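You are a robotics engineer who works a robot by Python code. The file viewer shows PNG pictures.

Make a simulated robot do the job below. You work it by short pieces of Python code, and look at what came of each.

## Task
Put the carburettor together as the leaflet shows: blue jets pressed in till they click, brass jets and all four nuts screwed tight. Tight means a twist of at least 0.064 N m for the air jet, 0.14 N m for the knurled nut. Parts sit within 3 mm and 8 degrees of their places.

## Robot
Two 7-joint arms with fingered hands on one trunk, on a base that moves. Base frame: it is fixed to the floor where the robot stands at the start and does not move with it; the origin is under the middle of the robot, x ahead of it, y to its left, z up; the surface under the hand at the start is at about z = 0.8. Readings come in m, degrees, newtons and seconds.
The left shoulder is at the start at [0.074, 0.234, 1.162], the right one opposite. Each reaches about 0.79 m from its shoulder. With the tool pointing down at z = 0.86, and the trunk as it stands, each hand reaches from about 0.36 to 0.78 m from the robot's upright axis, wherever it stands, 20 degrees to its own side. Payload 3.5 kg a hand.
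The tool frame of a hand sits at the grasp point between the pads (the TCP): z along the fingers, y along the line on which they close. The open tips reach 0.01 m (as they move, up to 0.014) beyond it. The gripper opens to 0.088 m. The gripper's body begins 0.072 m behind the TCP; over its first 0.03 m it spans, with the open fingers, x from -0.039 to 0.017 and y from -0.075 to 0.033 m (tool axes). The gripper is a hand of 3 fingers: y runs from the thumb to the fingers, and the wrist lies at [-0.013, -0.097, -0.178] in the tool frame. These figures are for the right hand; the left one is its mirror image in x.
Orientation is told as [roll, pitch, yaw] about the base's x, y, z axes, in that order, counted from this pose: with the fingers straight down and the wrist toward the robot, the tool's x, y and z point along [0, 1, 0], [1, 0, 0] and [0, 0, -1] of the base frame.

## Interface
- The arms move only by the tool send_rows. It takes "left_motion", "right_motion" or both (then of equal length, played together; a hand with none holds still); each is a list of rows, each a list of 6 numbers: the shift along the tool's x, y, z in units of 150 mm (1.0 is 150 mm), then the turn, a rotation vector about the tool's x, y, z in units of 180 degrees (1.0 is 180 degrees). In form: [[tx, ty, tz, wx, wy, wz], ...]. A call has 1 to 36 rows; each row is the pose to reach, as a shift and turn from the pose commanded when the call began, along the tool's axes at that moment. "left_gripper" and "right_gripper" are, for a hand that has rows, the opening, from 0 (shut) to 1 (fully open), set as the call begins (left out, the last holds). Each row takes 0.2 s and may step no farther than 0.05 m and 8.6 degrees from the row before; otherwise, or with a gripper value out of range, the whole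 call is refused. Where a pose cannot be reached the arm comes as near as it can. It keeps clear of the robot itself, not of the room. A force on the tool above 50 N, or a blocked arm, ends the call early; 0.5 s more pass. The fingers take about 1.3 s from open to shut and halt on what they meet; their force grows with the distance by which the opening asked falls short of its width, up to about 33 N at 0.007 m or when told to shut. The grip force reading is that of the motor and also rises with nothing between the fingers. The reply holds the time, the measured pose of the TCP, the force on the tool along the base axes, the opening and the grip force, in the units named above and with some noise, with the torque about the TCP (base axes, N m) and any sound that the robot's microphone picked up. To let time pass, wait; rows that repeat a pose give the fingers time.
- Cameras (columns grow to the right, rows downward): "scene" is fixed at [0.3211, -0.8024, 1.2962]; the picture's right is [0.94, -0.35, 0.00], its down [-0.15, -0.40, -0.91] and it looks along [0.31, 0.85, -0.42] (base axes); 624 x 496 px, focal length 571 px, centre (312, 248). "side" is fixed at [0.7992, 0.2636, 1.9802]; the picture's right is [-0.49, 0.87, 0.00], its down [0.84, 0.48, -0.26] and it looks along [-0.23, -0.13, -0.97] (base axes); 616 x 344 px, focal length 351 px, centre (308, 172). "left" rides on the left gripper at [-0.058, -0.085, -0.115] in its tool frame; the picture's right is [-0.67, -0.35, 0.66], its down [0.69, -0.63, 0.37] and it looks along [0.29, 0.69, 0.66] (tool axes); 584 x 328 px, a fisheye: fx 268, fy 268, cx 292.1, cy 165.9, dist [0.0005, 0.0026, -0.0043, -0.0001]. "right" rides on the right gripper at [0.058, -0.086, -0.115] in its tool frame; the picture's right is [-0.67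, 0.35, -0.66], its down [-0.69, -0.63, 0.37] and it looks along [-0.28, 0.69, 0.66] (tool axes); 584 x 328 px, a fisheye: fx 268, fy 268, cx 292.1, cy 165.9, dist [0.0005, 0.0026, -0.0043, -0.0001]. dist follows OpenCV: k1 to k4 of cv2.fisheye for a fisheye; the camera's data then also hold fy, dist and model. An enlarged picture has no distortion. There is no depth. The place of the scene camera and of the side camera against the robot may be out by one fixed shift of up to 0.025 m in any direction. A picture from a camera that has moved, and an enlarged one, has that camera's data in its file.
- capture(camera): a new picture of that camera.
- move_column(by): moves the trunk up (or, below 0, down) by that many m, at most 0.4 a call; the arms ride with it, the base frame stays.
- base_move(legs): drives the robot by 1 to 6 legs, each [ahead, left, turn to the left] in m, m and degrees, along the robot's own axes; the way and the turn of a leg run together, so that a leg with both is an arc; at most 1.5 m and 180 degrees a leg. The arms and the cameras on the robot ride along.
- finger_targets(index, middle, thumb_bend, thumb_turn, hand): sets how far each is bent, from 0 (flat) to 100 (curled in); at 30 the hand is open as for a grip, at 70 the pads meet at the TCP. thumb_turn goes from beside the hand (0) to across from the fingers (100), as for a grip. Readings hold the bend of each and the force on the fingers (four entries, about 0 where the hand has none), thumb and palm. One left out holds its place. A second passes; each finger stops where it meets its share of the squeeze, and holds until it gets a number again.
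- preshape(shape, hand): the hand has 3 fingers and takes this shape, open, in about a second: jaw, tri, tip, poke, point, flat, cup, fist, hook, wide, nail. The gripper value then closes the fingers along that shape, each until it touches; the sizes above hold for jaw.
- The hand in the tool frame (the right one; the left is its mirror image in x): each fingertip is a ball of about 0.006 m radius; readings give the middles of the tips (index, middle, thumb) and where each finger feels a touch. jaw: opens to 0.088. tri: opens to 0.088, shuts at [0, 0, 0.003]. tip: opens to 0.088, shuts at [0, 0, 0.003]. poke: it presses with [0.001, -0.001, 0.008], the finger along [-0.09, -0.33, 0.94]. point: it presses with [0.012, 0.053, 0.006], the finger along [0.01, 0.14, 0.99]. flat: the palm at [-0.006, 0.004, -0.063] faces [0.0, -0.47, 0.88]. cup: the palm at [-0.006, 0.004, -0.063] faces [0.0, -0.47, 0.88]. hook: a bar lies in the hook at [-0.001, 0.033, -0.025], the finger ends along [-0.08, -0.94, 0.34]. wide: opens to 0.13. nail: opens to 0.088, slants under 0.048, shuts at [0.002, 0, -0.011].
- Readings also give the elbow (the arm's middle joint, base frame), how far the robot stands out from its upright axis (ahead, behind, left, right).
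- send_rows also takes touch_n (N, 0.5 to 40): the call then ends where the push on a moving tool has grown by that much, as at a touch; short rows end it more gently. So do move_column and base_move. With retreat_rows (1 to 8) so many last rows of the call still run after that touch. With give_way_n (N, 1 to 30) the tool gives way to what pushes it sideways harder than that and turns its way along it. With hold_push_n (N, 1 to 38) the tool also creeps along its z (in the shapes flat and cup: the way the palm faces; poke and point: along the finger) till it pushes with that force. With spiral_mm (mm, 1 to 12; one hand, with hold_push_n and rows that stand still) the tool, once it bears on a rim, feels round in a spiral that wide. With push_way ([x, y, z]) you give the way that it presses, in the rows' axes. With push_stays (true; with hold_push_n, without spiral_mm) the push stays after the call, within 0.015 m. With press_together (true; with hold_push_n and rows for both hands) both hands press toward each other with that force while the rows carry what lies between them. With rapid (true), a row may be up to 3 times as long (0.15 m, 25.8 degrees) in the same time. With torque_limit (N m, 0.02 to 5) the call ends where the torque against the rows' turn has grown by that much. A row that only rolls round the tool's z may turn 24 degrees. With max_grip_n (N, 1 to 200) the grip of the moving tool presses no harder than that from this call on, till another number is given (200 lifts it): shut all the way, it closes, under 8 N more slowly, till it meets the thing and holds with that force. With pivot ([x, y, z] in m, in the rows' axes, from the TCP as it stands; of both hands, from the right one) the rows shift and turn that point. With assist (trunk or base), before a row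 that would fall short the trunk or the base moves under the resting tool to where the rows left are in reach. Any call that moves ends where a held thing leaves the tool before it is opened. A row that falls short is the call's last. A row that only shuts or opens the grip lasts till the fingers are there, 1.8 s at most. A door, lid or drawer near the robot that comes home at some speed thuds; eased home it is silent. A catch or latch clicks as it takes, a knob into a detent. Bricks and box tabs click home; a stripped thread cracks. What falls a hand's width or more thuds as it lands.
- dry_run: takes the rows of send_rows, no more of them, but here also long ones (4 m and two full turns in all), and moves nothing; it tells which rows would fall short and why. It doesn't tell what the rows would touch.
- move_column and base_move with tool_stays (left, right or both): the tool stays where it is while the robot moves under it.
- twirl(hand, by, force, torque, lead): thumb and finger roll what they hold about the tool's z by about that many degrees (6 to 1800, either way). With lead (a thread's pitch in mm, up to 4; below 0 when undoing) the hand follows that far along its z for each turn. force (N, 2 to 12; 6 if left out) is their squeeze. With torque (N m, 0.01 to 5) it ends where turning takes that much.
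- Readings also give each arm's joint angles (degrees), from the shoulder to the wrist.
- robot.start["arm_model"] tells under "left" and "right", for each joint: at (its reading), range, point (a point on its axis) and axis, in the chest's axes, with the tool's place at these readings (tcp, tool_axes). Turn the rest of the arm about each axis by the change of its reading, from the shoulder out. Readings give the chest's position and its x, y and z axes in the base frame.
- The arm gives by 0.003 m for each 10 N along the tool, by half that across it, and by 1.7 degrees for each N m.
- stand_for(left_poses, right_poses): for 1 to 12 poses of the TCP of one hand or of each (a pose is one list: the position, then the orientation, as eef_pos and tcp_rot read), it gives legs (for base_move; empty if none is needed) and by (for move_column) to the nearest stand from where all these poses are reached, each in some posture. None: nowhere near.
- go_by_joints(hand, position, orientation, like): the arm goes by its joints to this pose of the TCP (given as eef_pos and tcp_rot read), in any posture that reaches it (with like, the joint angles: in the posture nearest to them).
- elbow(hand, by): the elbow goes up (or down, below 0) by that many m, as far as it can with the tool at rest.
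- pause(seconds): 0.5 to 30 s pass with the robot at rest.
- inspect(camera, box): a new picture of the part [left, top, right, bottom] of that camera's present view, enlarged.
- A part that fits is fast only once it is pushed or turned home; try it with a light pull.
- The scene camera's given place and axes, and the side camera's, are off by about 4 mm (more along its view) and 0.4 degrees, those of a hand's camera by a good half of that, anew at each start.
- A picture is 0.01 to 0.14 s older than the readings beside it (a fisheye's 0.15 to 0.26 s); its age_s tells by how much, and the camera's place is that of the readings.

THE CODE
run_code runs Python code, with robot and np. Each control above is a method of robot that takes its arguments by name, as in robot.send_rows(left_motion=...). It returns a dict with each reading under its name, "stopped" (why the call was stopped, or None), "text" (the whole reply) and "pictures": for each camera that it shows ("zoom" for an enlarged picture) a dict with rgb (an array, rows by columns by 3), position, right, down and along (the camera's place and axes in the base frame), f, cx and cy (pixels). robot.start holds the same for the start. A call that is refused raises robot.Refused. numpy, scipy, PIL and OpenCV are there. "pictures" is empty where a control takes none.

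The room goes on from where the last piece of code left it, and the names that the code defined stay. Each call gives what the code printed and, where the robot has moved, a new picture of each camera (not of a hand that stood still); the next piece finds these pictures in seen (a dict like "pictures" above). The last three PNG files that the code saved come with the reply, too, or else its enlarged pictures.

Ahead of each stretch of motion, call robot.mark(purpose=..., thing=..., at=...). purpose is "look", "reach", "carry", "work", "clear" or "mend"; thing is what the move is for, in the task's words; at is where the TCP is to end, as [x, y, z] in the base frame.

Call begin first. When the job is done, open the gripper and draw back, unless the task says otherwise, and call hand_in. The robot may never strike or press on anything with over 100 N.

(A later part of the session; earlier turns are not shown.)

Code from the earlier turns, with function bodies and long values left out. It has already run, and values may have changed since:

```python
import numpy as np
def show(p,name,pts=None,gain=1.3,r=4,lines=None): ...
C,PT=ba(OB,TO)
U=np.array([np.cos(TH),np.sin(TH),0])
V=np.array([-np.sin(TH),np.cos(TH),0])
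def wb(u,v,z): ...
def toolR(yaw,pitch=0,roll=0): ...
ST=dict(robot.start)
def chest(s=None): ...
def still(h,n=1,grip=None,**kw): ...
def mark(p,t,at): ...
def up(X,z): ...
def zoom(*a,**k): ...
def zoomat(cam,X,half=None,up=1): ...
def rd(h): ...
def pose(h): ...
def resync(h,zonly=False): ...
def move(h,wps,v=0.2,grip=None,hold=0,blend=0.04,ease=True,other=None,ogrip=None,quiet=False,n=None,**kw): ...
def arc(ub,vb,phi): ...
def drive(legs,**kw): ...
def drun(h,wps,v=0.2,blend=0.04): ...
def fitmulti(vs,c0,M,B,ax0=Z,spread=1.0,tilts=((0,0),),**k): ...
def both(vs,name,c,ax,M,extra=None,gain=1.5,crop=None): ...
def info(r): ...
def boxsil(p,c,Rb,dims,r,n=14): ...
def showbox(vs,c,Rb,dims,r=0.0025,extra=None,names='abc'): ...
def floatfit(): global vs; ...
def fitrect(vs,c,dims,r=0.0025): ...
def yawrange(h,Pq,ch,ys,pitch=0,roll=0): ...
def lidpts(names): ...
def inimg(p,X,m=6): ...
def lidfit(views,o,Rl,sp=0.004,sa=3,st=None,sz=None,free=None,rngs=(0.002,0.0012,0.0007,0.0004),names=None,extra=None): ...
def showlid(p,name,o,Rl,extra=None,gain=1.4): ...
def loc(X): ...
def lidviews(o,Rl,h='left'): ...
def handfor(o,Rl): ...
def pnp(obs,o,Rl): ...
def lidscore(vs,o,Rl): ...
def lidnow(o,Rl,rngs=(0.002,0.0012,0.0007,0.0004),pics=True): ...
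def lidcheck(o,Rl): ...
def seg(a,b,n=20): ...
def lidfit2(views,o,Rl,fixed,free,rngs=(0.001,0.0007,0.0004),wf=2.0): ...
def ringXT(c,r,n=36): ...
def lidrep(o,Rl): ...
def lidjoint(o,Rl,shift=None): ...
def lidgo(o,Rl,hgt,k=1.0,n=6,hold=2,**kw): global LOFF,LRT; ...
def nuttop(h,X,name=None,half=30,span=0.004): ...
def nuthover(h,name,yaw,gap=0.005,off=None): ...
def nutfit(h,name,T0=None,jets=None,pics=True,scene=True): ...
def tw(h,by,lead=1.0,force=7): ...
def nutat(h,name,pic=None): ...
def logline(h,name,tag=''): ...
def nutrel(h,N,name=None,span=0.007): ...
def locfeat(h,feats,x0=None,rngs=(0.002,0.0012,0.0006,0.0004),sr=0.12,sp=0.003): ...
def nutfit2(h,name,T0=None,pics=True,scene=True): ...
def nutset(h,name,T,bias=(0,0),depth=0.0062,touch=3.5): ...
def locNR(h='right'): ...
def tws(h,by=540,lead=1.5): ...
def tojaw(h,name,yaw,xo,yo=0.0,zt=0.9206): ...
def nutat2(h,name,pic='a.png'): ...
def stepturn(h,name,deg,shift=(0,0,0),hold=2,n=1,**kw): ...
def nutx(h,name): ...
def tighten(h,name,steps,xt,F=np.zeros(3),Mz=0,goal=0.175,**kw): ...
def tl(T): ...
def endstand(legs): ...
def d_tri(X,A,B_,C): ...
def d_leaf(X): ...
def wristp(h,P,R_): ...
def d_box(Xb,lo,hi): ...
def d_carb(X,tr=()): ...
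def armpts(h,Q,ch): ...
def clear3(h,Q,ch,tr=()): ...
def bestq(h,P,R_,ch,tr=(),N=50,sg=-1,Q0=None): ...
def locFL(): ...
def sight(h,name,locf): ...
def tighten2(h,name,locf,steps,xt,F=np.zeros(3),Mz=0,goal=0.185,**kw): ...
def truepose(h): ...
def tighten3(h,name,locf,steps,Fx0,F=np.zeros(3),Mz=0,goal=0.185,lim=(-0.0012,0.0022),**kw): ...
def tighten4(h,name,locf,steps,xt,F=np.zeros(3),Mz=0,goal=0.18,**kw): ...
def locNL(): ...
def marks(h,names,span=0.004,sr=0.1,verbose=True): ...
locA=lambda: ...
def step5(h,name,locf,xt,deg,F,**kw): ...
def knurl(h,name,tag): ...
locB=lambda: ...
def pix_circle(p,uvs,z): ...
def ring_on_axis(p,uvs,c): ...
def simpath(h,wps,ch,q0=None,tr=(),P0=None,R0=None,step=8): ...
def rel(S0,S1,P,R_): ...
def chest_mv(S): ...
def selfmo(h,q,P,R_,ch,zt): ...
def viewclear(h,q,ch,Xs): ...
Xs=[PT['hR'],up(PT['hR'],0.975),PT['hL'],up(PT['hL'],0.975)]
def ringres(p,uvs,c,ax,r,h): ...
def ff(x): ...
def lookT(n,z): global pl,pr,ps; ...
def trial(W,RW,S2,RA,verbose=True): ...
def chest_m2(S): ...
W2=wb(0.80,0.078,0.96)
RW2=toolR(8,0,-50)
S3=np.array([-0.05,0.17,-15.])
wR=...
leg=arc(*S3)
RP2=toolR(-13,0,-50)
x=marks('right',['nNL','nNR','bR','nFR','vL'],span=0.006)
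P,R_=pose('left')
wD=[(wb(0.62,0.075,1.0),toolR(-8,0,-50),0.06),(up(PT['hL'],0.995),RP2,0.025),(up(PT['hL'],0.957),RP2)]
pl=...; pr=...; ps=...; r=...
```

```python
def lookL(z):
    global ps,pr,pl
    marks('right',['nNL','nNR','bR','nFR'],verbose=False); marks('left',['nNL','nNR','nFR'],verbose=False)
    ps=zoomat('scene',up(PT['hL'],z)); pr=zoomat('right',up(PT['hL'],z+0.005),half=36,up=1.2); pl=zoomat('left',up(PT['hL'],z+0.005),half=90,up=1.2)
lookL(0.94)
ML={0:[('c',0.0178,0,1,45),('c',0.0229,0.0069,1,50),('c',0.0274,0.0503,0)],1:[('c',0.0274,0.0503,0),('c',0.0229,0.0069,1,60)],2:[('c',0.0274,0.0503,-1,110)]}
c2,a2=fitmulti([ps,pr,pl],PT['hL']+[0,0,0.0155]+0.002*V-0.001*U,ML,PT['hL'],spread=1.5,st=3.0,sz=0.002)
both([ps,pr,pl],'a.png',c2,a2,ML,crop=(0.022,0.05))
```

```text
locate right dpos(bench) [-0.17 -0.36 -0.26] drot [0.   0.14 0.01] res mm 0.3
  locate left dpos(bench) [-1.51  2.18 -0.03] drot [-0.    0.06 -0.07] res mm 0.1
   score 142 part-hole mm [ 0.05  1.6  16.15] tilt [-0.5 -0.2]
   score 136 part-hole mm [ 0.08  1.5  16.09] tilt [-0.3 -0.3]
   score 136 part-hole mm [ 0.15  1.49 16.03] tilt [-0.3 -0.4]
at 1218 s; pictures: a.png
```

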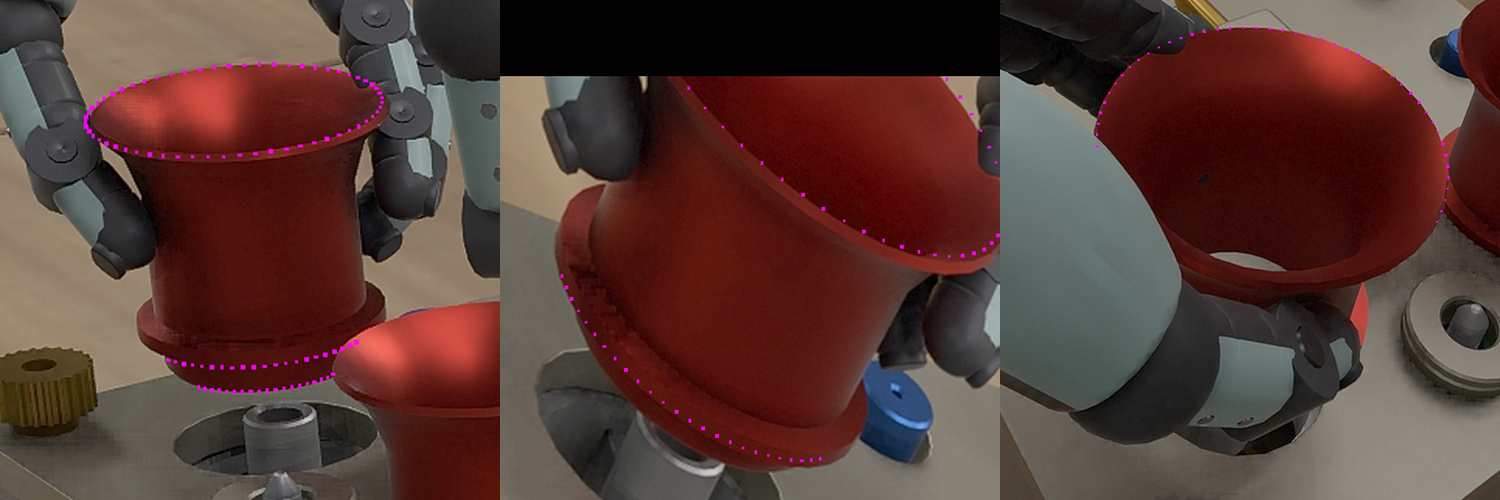

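```python
P,R_=pose('left'); d=(PT['hL']+[0,0,0.004])-c2
r=move('left',[(P+d,R_)],v=0.02,n=4,hold=4)
lookL(0.93)
ML={0:[('c',0.0178,0,1,45),('c',0.0229,0.0069,1,50),('c',0.0274,0.0503,0),('s',0.0195,0.011,0.022,1),('s',0.0195,0.011,0.022,-1)],1:[('c',0.0274,0.0503,0),('c',0.0229,0.0069,1,85),('s',0.0195,0.012,0.022)],2:[('c',0.0274,0.0503,-1,110)]}
c3,a3=fitmulti([ps,pr,pl],c2+d,ML,PT['hL'],spread=1.2,st=1.5,sz=0.002)
both([ps,pr,pl],'a.png',c3,a3,ML,crop=(0.02,0.045))
```

```text
> left_mean force: [-0.16, -0.09, -0.58]
  > left_touch: [[-0.0073, 0.027, -0.0144], [0.0089, 0.0213, 0.0035], [0.0019, -0.018, 0.0015]]
  > stops so far: 1
L t=1220.0 est [0.4488 0.0337 0.9449] rd-est [-0.1  1.8 -2.6] [-0.1 -0.  -0. ] F [0.0, -0.6, 0.5] M [-0.02, -0.01, -0.02] open 0.0376 gf 6.1 ff [1.3, 4.1, 0.0, 0.1, 5.3, 0.1] q [ 86  63 -54 131  66 -67 136] elz 1.0
  locate right dpos(bench) [-0.22 -0.31 -0.21] drot [0.   0.14 0.01] res mm 0.33
  locate left dpos(bench) [-0.87  0.87 -0.23] drot [-0.01  0.05 -0.08] res mm 0.09
   score 225 part-hole mm [ 0.35 -1.86  3.58] tilt [0.3 0.2]
   score 224 part-hole mm [ 0.2 -1.9  3.6] tilt [0.3 0.2]
   score 221 part-hole mm [ 0.16 -1.78  3.62] tilt [0.4 0.1]
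at 1220 s; pictures: scene, left, side, a.png
```

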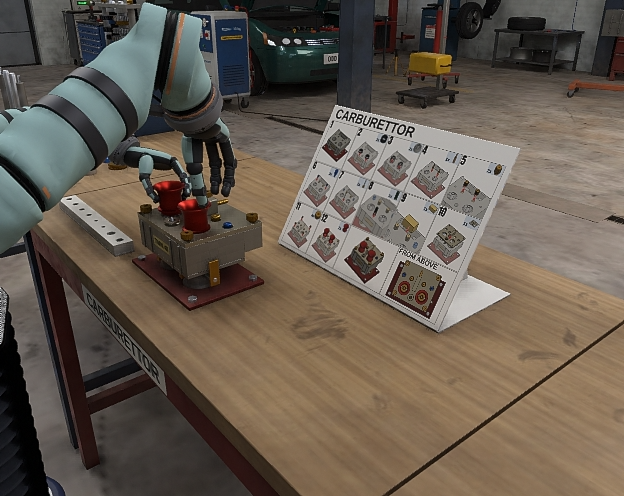

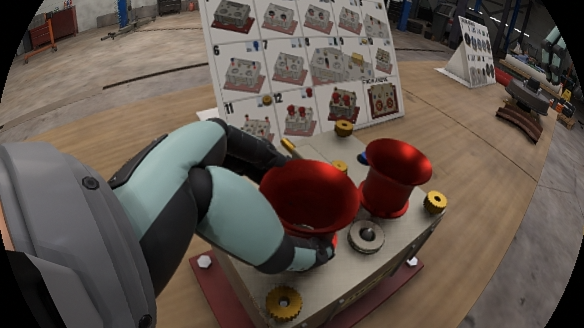

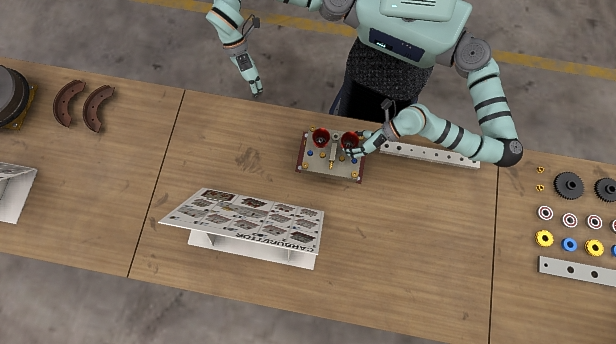

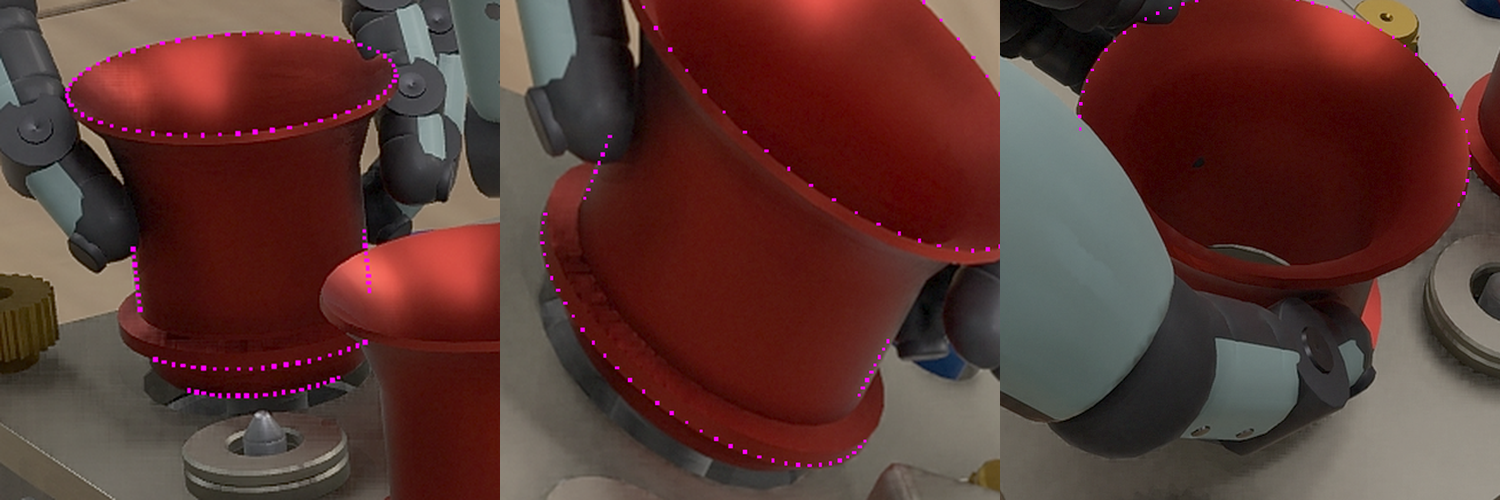

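```python
P,R_=pose('left'); d=(PT['hL']-c3)*[1,1,0]
z0=rd('left')[0][2]
r=move('left',[(P+d+[0,0,-0.0012],R_,0.001),(P+d+[0,0,-0.014],R_)],v=0.012,touch_n=3,hold=2)
dz=z0-rd('left')[0][2]; print('sank',dz*1000, r.get('heard'), ST['left_touch'])
lookL(0.925)
ML2={0:ML[0][1:],1:ML[1],2:ML[2]}
c4,a4=fitmulti([ps,pr,pl],up(PT['hL'],c3[2]-dz),ML2,PT['hL'],spread=1.2,st=2.5,sz=0.002)
both([ps,pr,pl],'a.png',c4,a4,ML2,crop=(0.02,0.045))
```

```text
STOPPED: stopped in row 10 (left hand): the force on the tool changed by as much as was asked; the commanded pose now lies on the row's line, as far along as the tool got
  > left_touch: [[-0.0071, 0.0274, -0.0126], [0.0082, 0.0207, 0.0037], [0.0005, -0.0185, 0.002]]
  > stops so far: 1
  > stopped in row 10 (left hand): the force on the tool changed by as much as was asked; the commanded pose now lies on the row's line, as far along as the tool got
L t=1222.5 est [0.4485 0.0356 0.9323] rd-est [-2.1  0.8  0. ] [-0.1 -0.1 -0. ] F [0.2, -0.3, 1.4] M [-0.02, -0.04, -0.01] open 0.035 gf 4.4 ff [1.0, 3.8, 0.0, 0.1, 4.6, 0.0] q [ 84  63 -54 131  64 -67 136] elz 1.0
sank 10.000000000000009 None [[-0.0071, 0.0274, -0.0126], [0.0082, 0.0207, 0.0037], [0.0005, -0.0185, 0.002]]
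  locate right dpos(bench) [-0.04 -0.36 -0.34] drot [0.01 0.16 0.01] res mm 0.43
  locate left dpos(bench) [-1.76  0.5   1.56] drot [-0.03  0.07 -0.06] res mm 0.1
   score 218 part-hole mm [-0.36 -0.71 -6.72] tilt [-0.   0.3]
   score 216 part-hole mm [-0.13 -0.65 -6.72] tilt [-0.2  0.3]
   score 214 part-hole mm [-0.4  -0.64 -6.69] tilt [0.  0.3]
at 1222 s; pictures: scene, left, side, a.png
```

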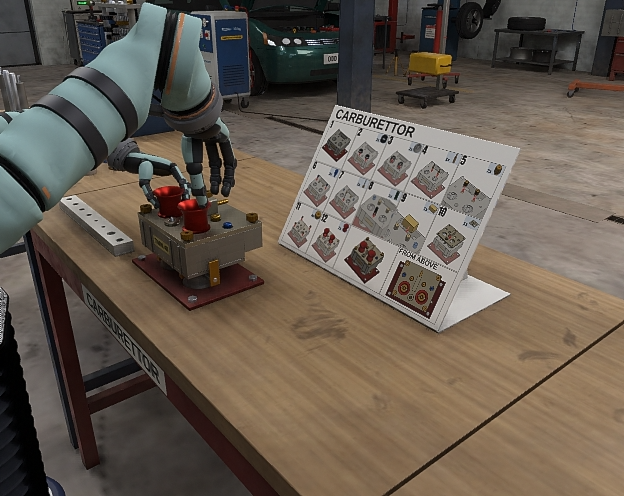

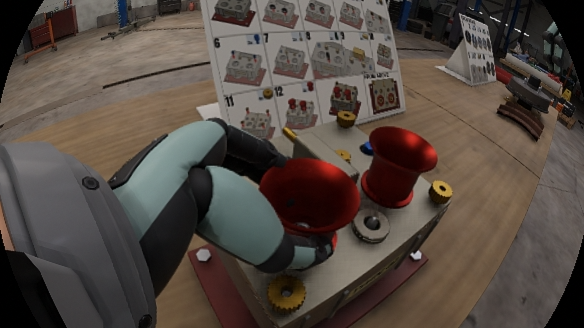

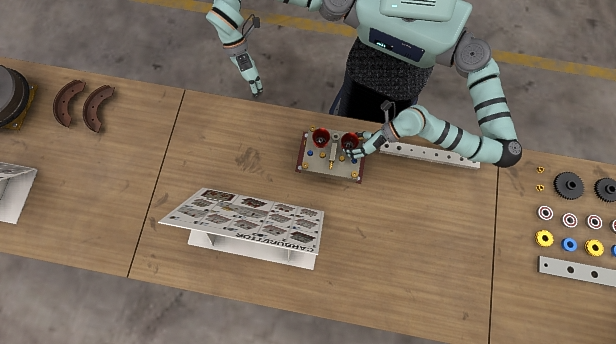

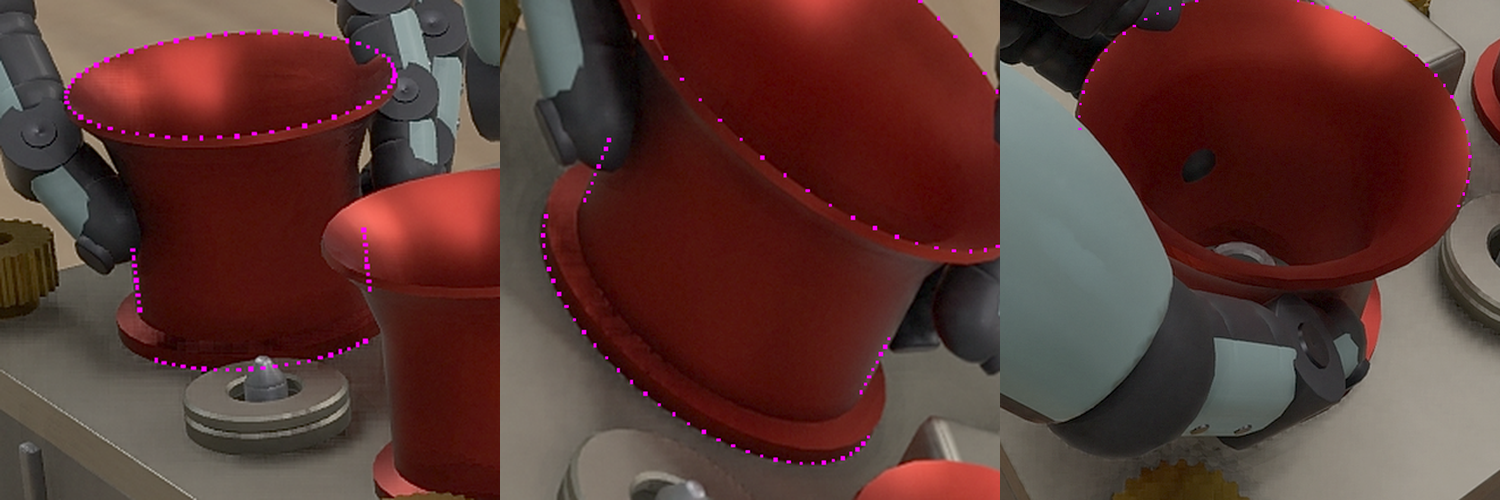

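```python
PKL=wb(0.42,0.27,1.06)
mark('clear','red trumpet',PKL)
still('left',1,grip=0.062,max_grip_n=200); print(ST['left_fingertips'])
P,R_=pose('left')
wE=[(P-0.06*R_[:,2]+[0,0,0.003],R_,0.015),(wb(0.50,0.22,1.05),toolR(-15,0,-45))]
simpath('left',wE,chest(),tr=('boreR',))
ok=max(ST['left_finger forces'])<0.6
if ok:
    mark('clear','red trumpet',wE[-1][0])
    Pr,Rr=pose('right')
    r=move('left',wE,v=0.15,hold=3,other=[(Pr+0.03*(-V)+[0,0,0.04],Rr)],ogrip=0.088)
```

```text
> left_mean force: [0.39, 0.04, 0.57]
  > stops so far: 1
L t=1224.0 est [0.4485 0.0356 0.9323] rd-est [-2.1  0.7 -0.4] [-0.1 -0.  -0. ] F [-0.8, 0.3, 0.8] M [0.0, 0.02, 0.02] open 0.0661 gf 0.0 ff [0.1, 0.0, 0.0, 0.0, 0.0, 0.0] q [ 84  63 -54 131  64 -67 136] elz 1.0
[[-0.0051, 0.049, 0.0026], [0.0092, 0.0367, 0.0026], [0.0005, -0.0373, 0.0015]]
   [0.4588 0.0804 0.9739] [ 86  74 -50 132  76 -61 127] lf/tb/cb [197. 134.  19.] mg 12.0 el [0.39 0.53 1.03]
   [0.5  0.22 1.05] [ 83 102 -41 121 123 -53  79] lf/tb/cb [225. 174.  69.] mg 12.0 el [0.29 0.61 1.1 ]
  > left_mean force: [0.04, -0.32, 0.0]
  > right_mean force: [-0.03, 0.02, 0.0]
  > stops so far: 1
L t=1227.4 est [0.5  0.22 1.05] rd-est [-1.   2.9 -1. ] [-0.4 -0.3 -0.1] F [0.0, 0.5, 0.7] M [-0.01, 0.01, 0.0] open 0.0612 gf 0.0 ff [0.0, 0.0, 0.0, 0.0, 0.1, 0.1] q [ 82 103 -39 122 123 -52  78] elz 1.1
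R t=1227.4 est [ 0.3658 -0.3008  1.0899] rd-est [-0.6  0.3 -1.1] [-0.1  0.1  0. ] F [-0.3, -0.6, -0.9] M [0.0, 0.02, 0.0] open 0.0822 gf 0.1 ff [0.1, 0.0, 0.1, 0.0, 0.0, 0.0] q [  97   93  -41   87  153 -109   14] elz 1.1
at 1227 s; pictures: scene, right, left, side
```

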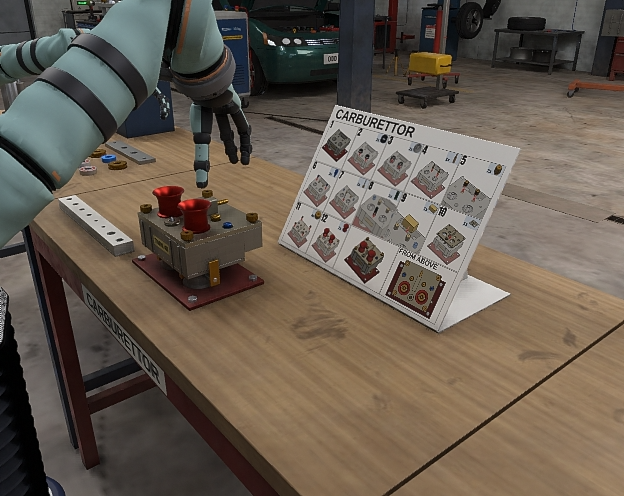

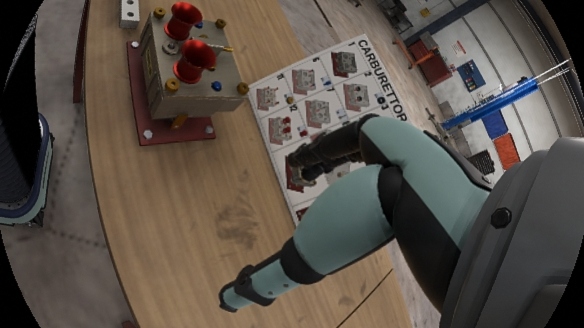

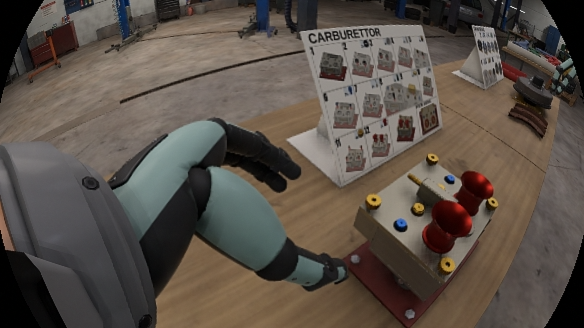

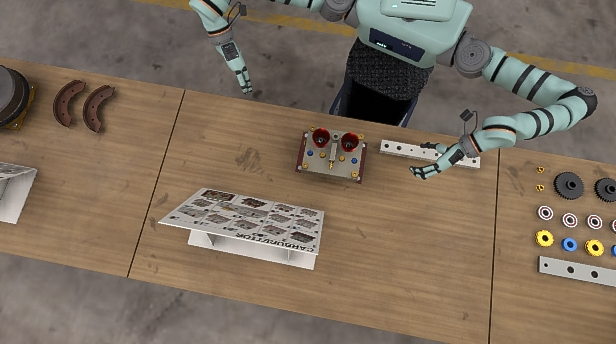

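```python
marks('right',['nNL','nNR','bR','nFR'],verbose=False); marks('left',['nNL','nNR','nFR','bL','jL'],verbose=False)
MF=[('c',0.0229,0.0069,1,70),('c',0.0274,0.0503,0),('s',0.0195,0.012,0.022)]
for n in('hR','hL'):
    vs=[zoomat('scene',up(PT[n],0.93)),zoomat('right',up(PT[n],0.93),half=36,up=1.2),zoomat('left',up(PT[n],0.93),half=42,up=1.2)]
    print(n); c,a=fitmulti(vs,PT[n]-[0,0,0.0067],MF,PT['bore'+n[1]],spread=1.0,st=2,sz=0.002)
C=wb(0.48,-0.01,0.91)
p=zoomat('side',C,half=52); show(p,'a.png',gain=1.5)
p=zoomat('left',C,half=85,up=1.4); show(p,'b.png',gain=1.4)
p=zoom('scene',[335,225,455,325]); show(p,'c.png',gain=1.3)
```

```text
locate right dpos(bench) [-0.21  0.65 -0.19] drot [0.   0.12 0.02] res mm 0.27
  locate left dpos(bench) [-1.09  1.59  1.42] drot [ 0.1  -0.35  0.08] res mm 0.14
hR
   score 262 part-hole mm [ 1.34 -0.24  1.08] tilt [ 0.3 -0. ]
   score 262 part-hole mm [ 1.39 -0.36  1.09] tilt [0.3 0. ]
   score 260 part-hole mm [ 1.29 -0.39  1.11] tilt [0.3 0. ]
hL
   score 263 part-hole mm [-1.27  0.18  0.99] tilt [ 0.4 -0.1]
   score 260 part-hole mm [-1.26  0.06  0.99] tilt [ 0.4 -0. ]
   score 260 part-hole mm [-1.36  0.05  1.01] tilt [ 0.4 -0. ]
at 1227 s; pictures: a.png, b.png, c.png
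```

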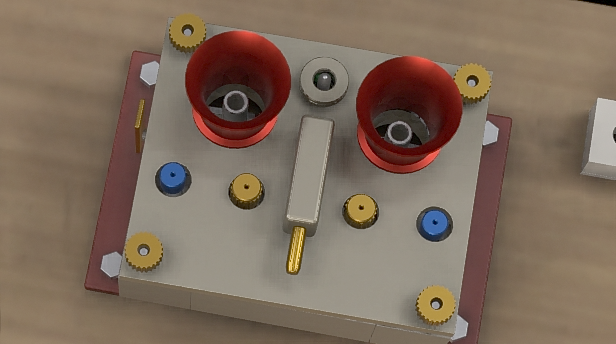

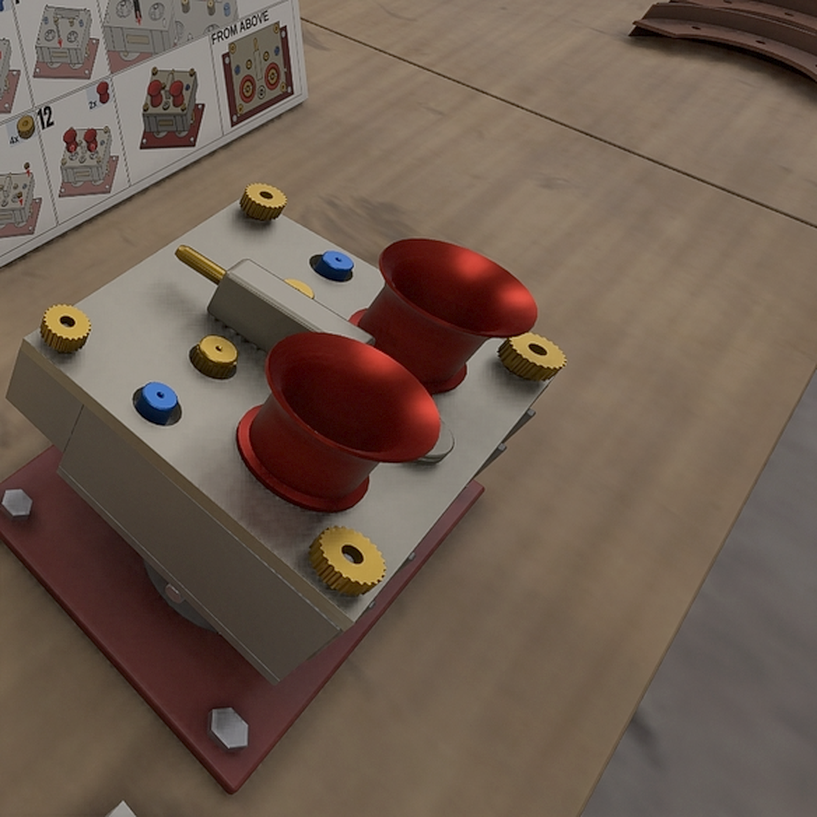

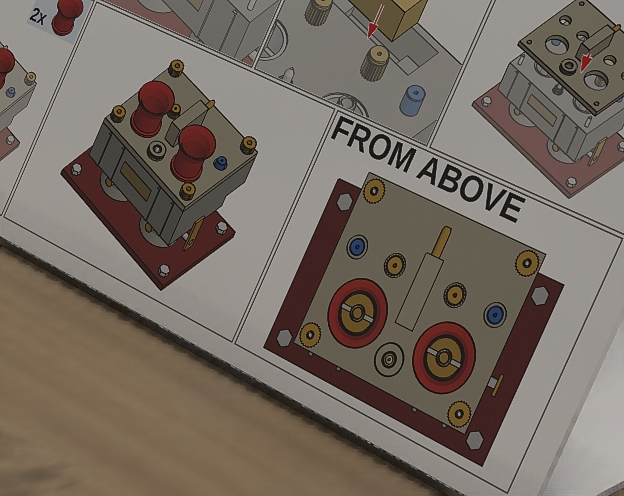

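Request:
hand_in()

```text
Handed in.
```

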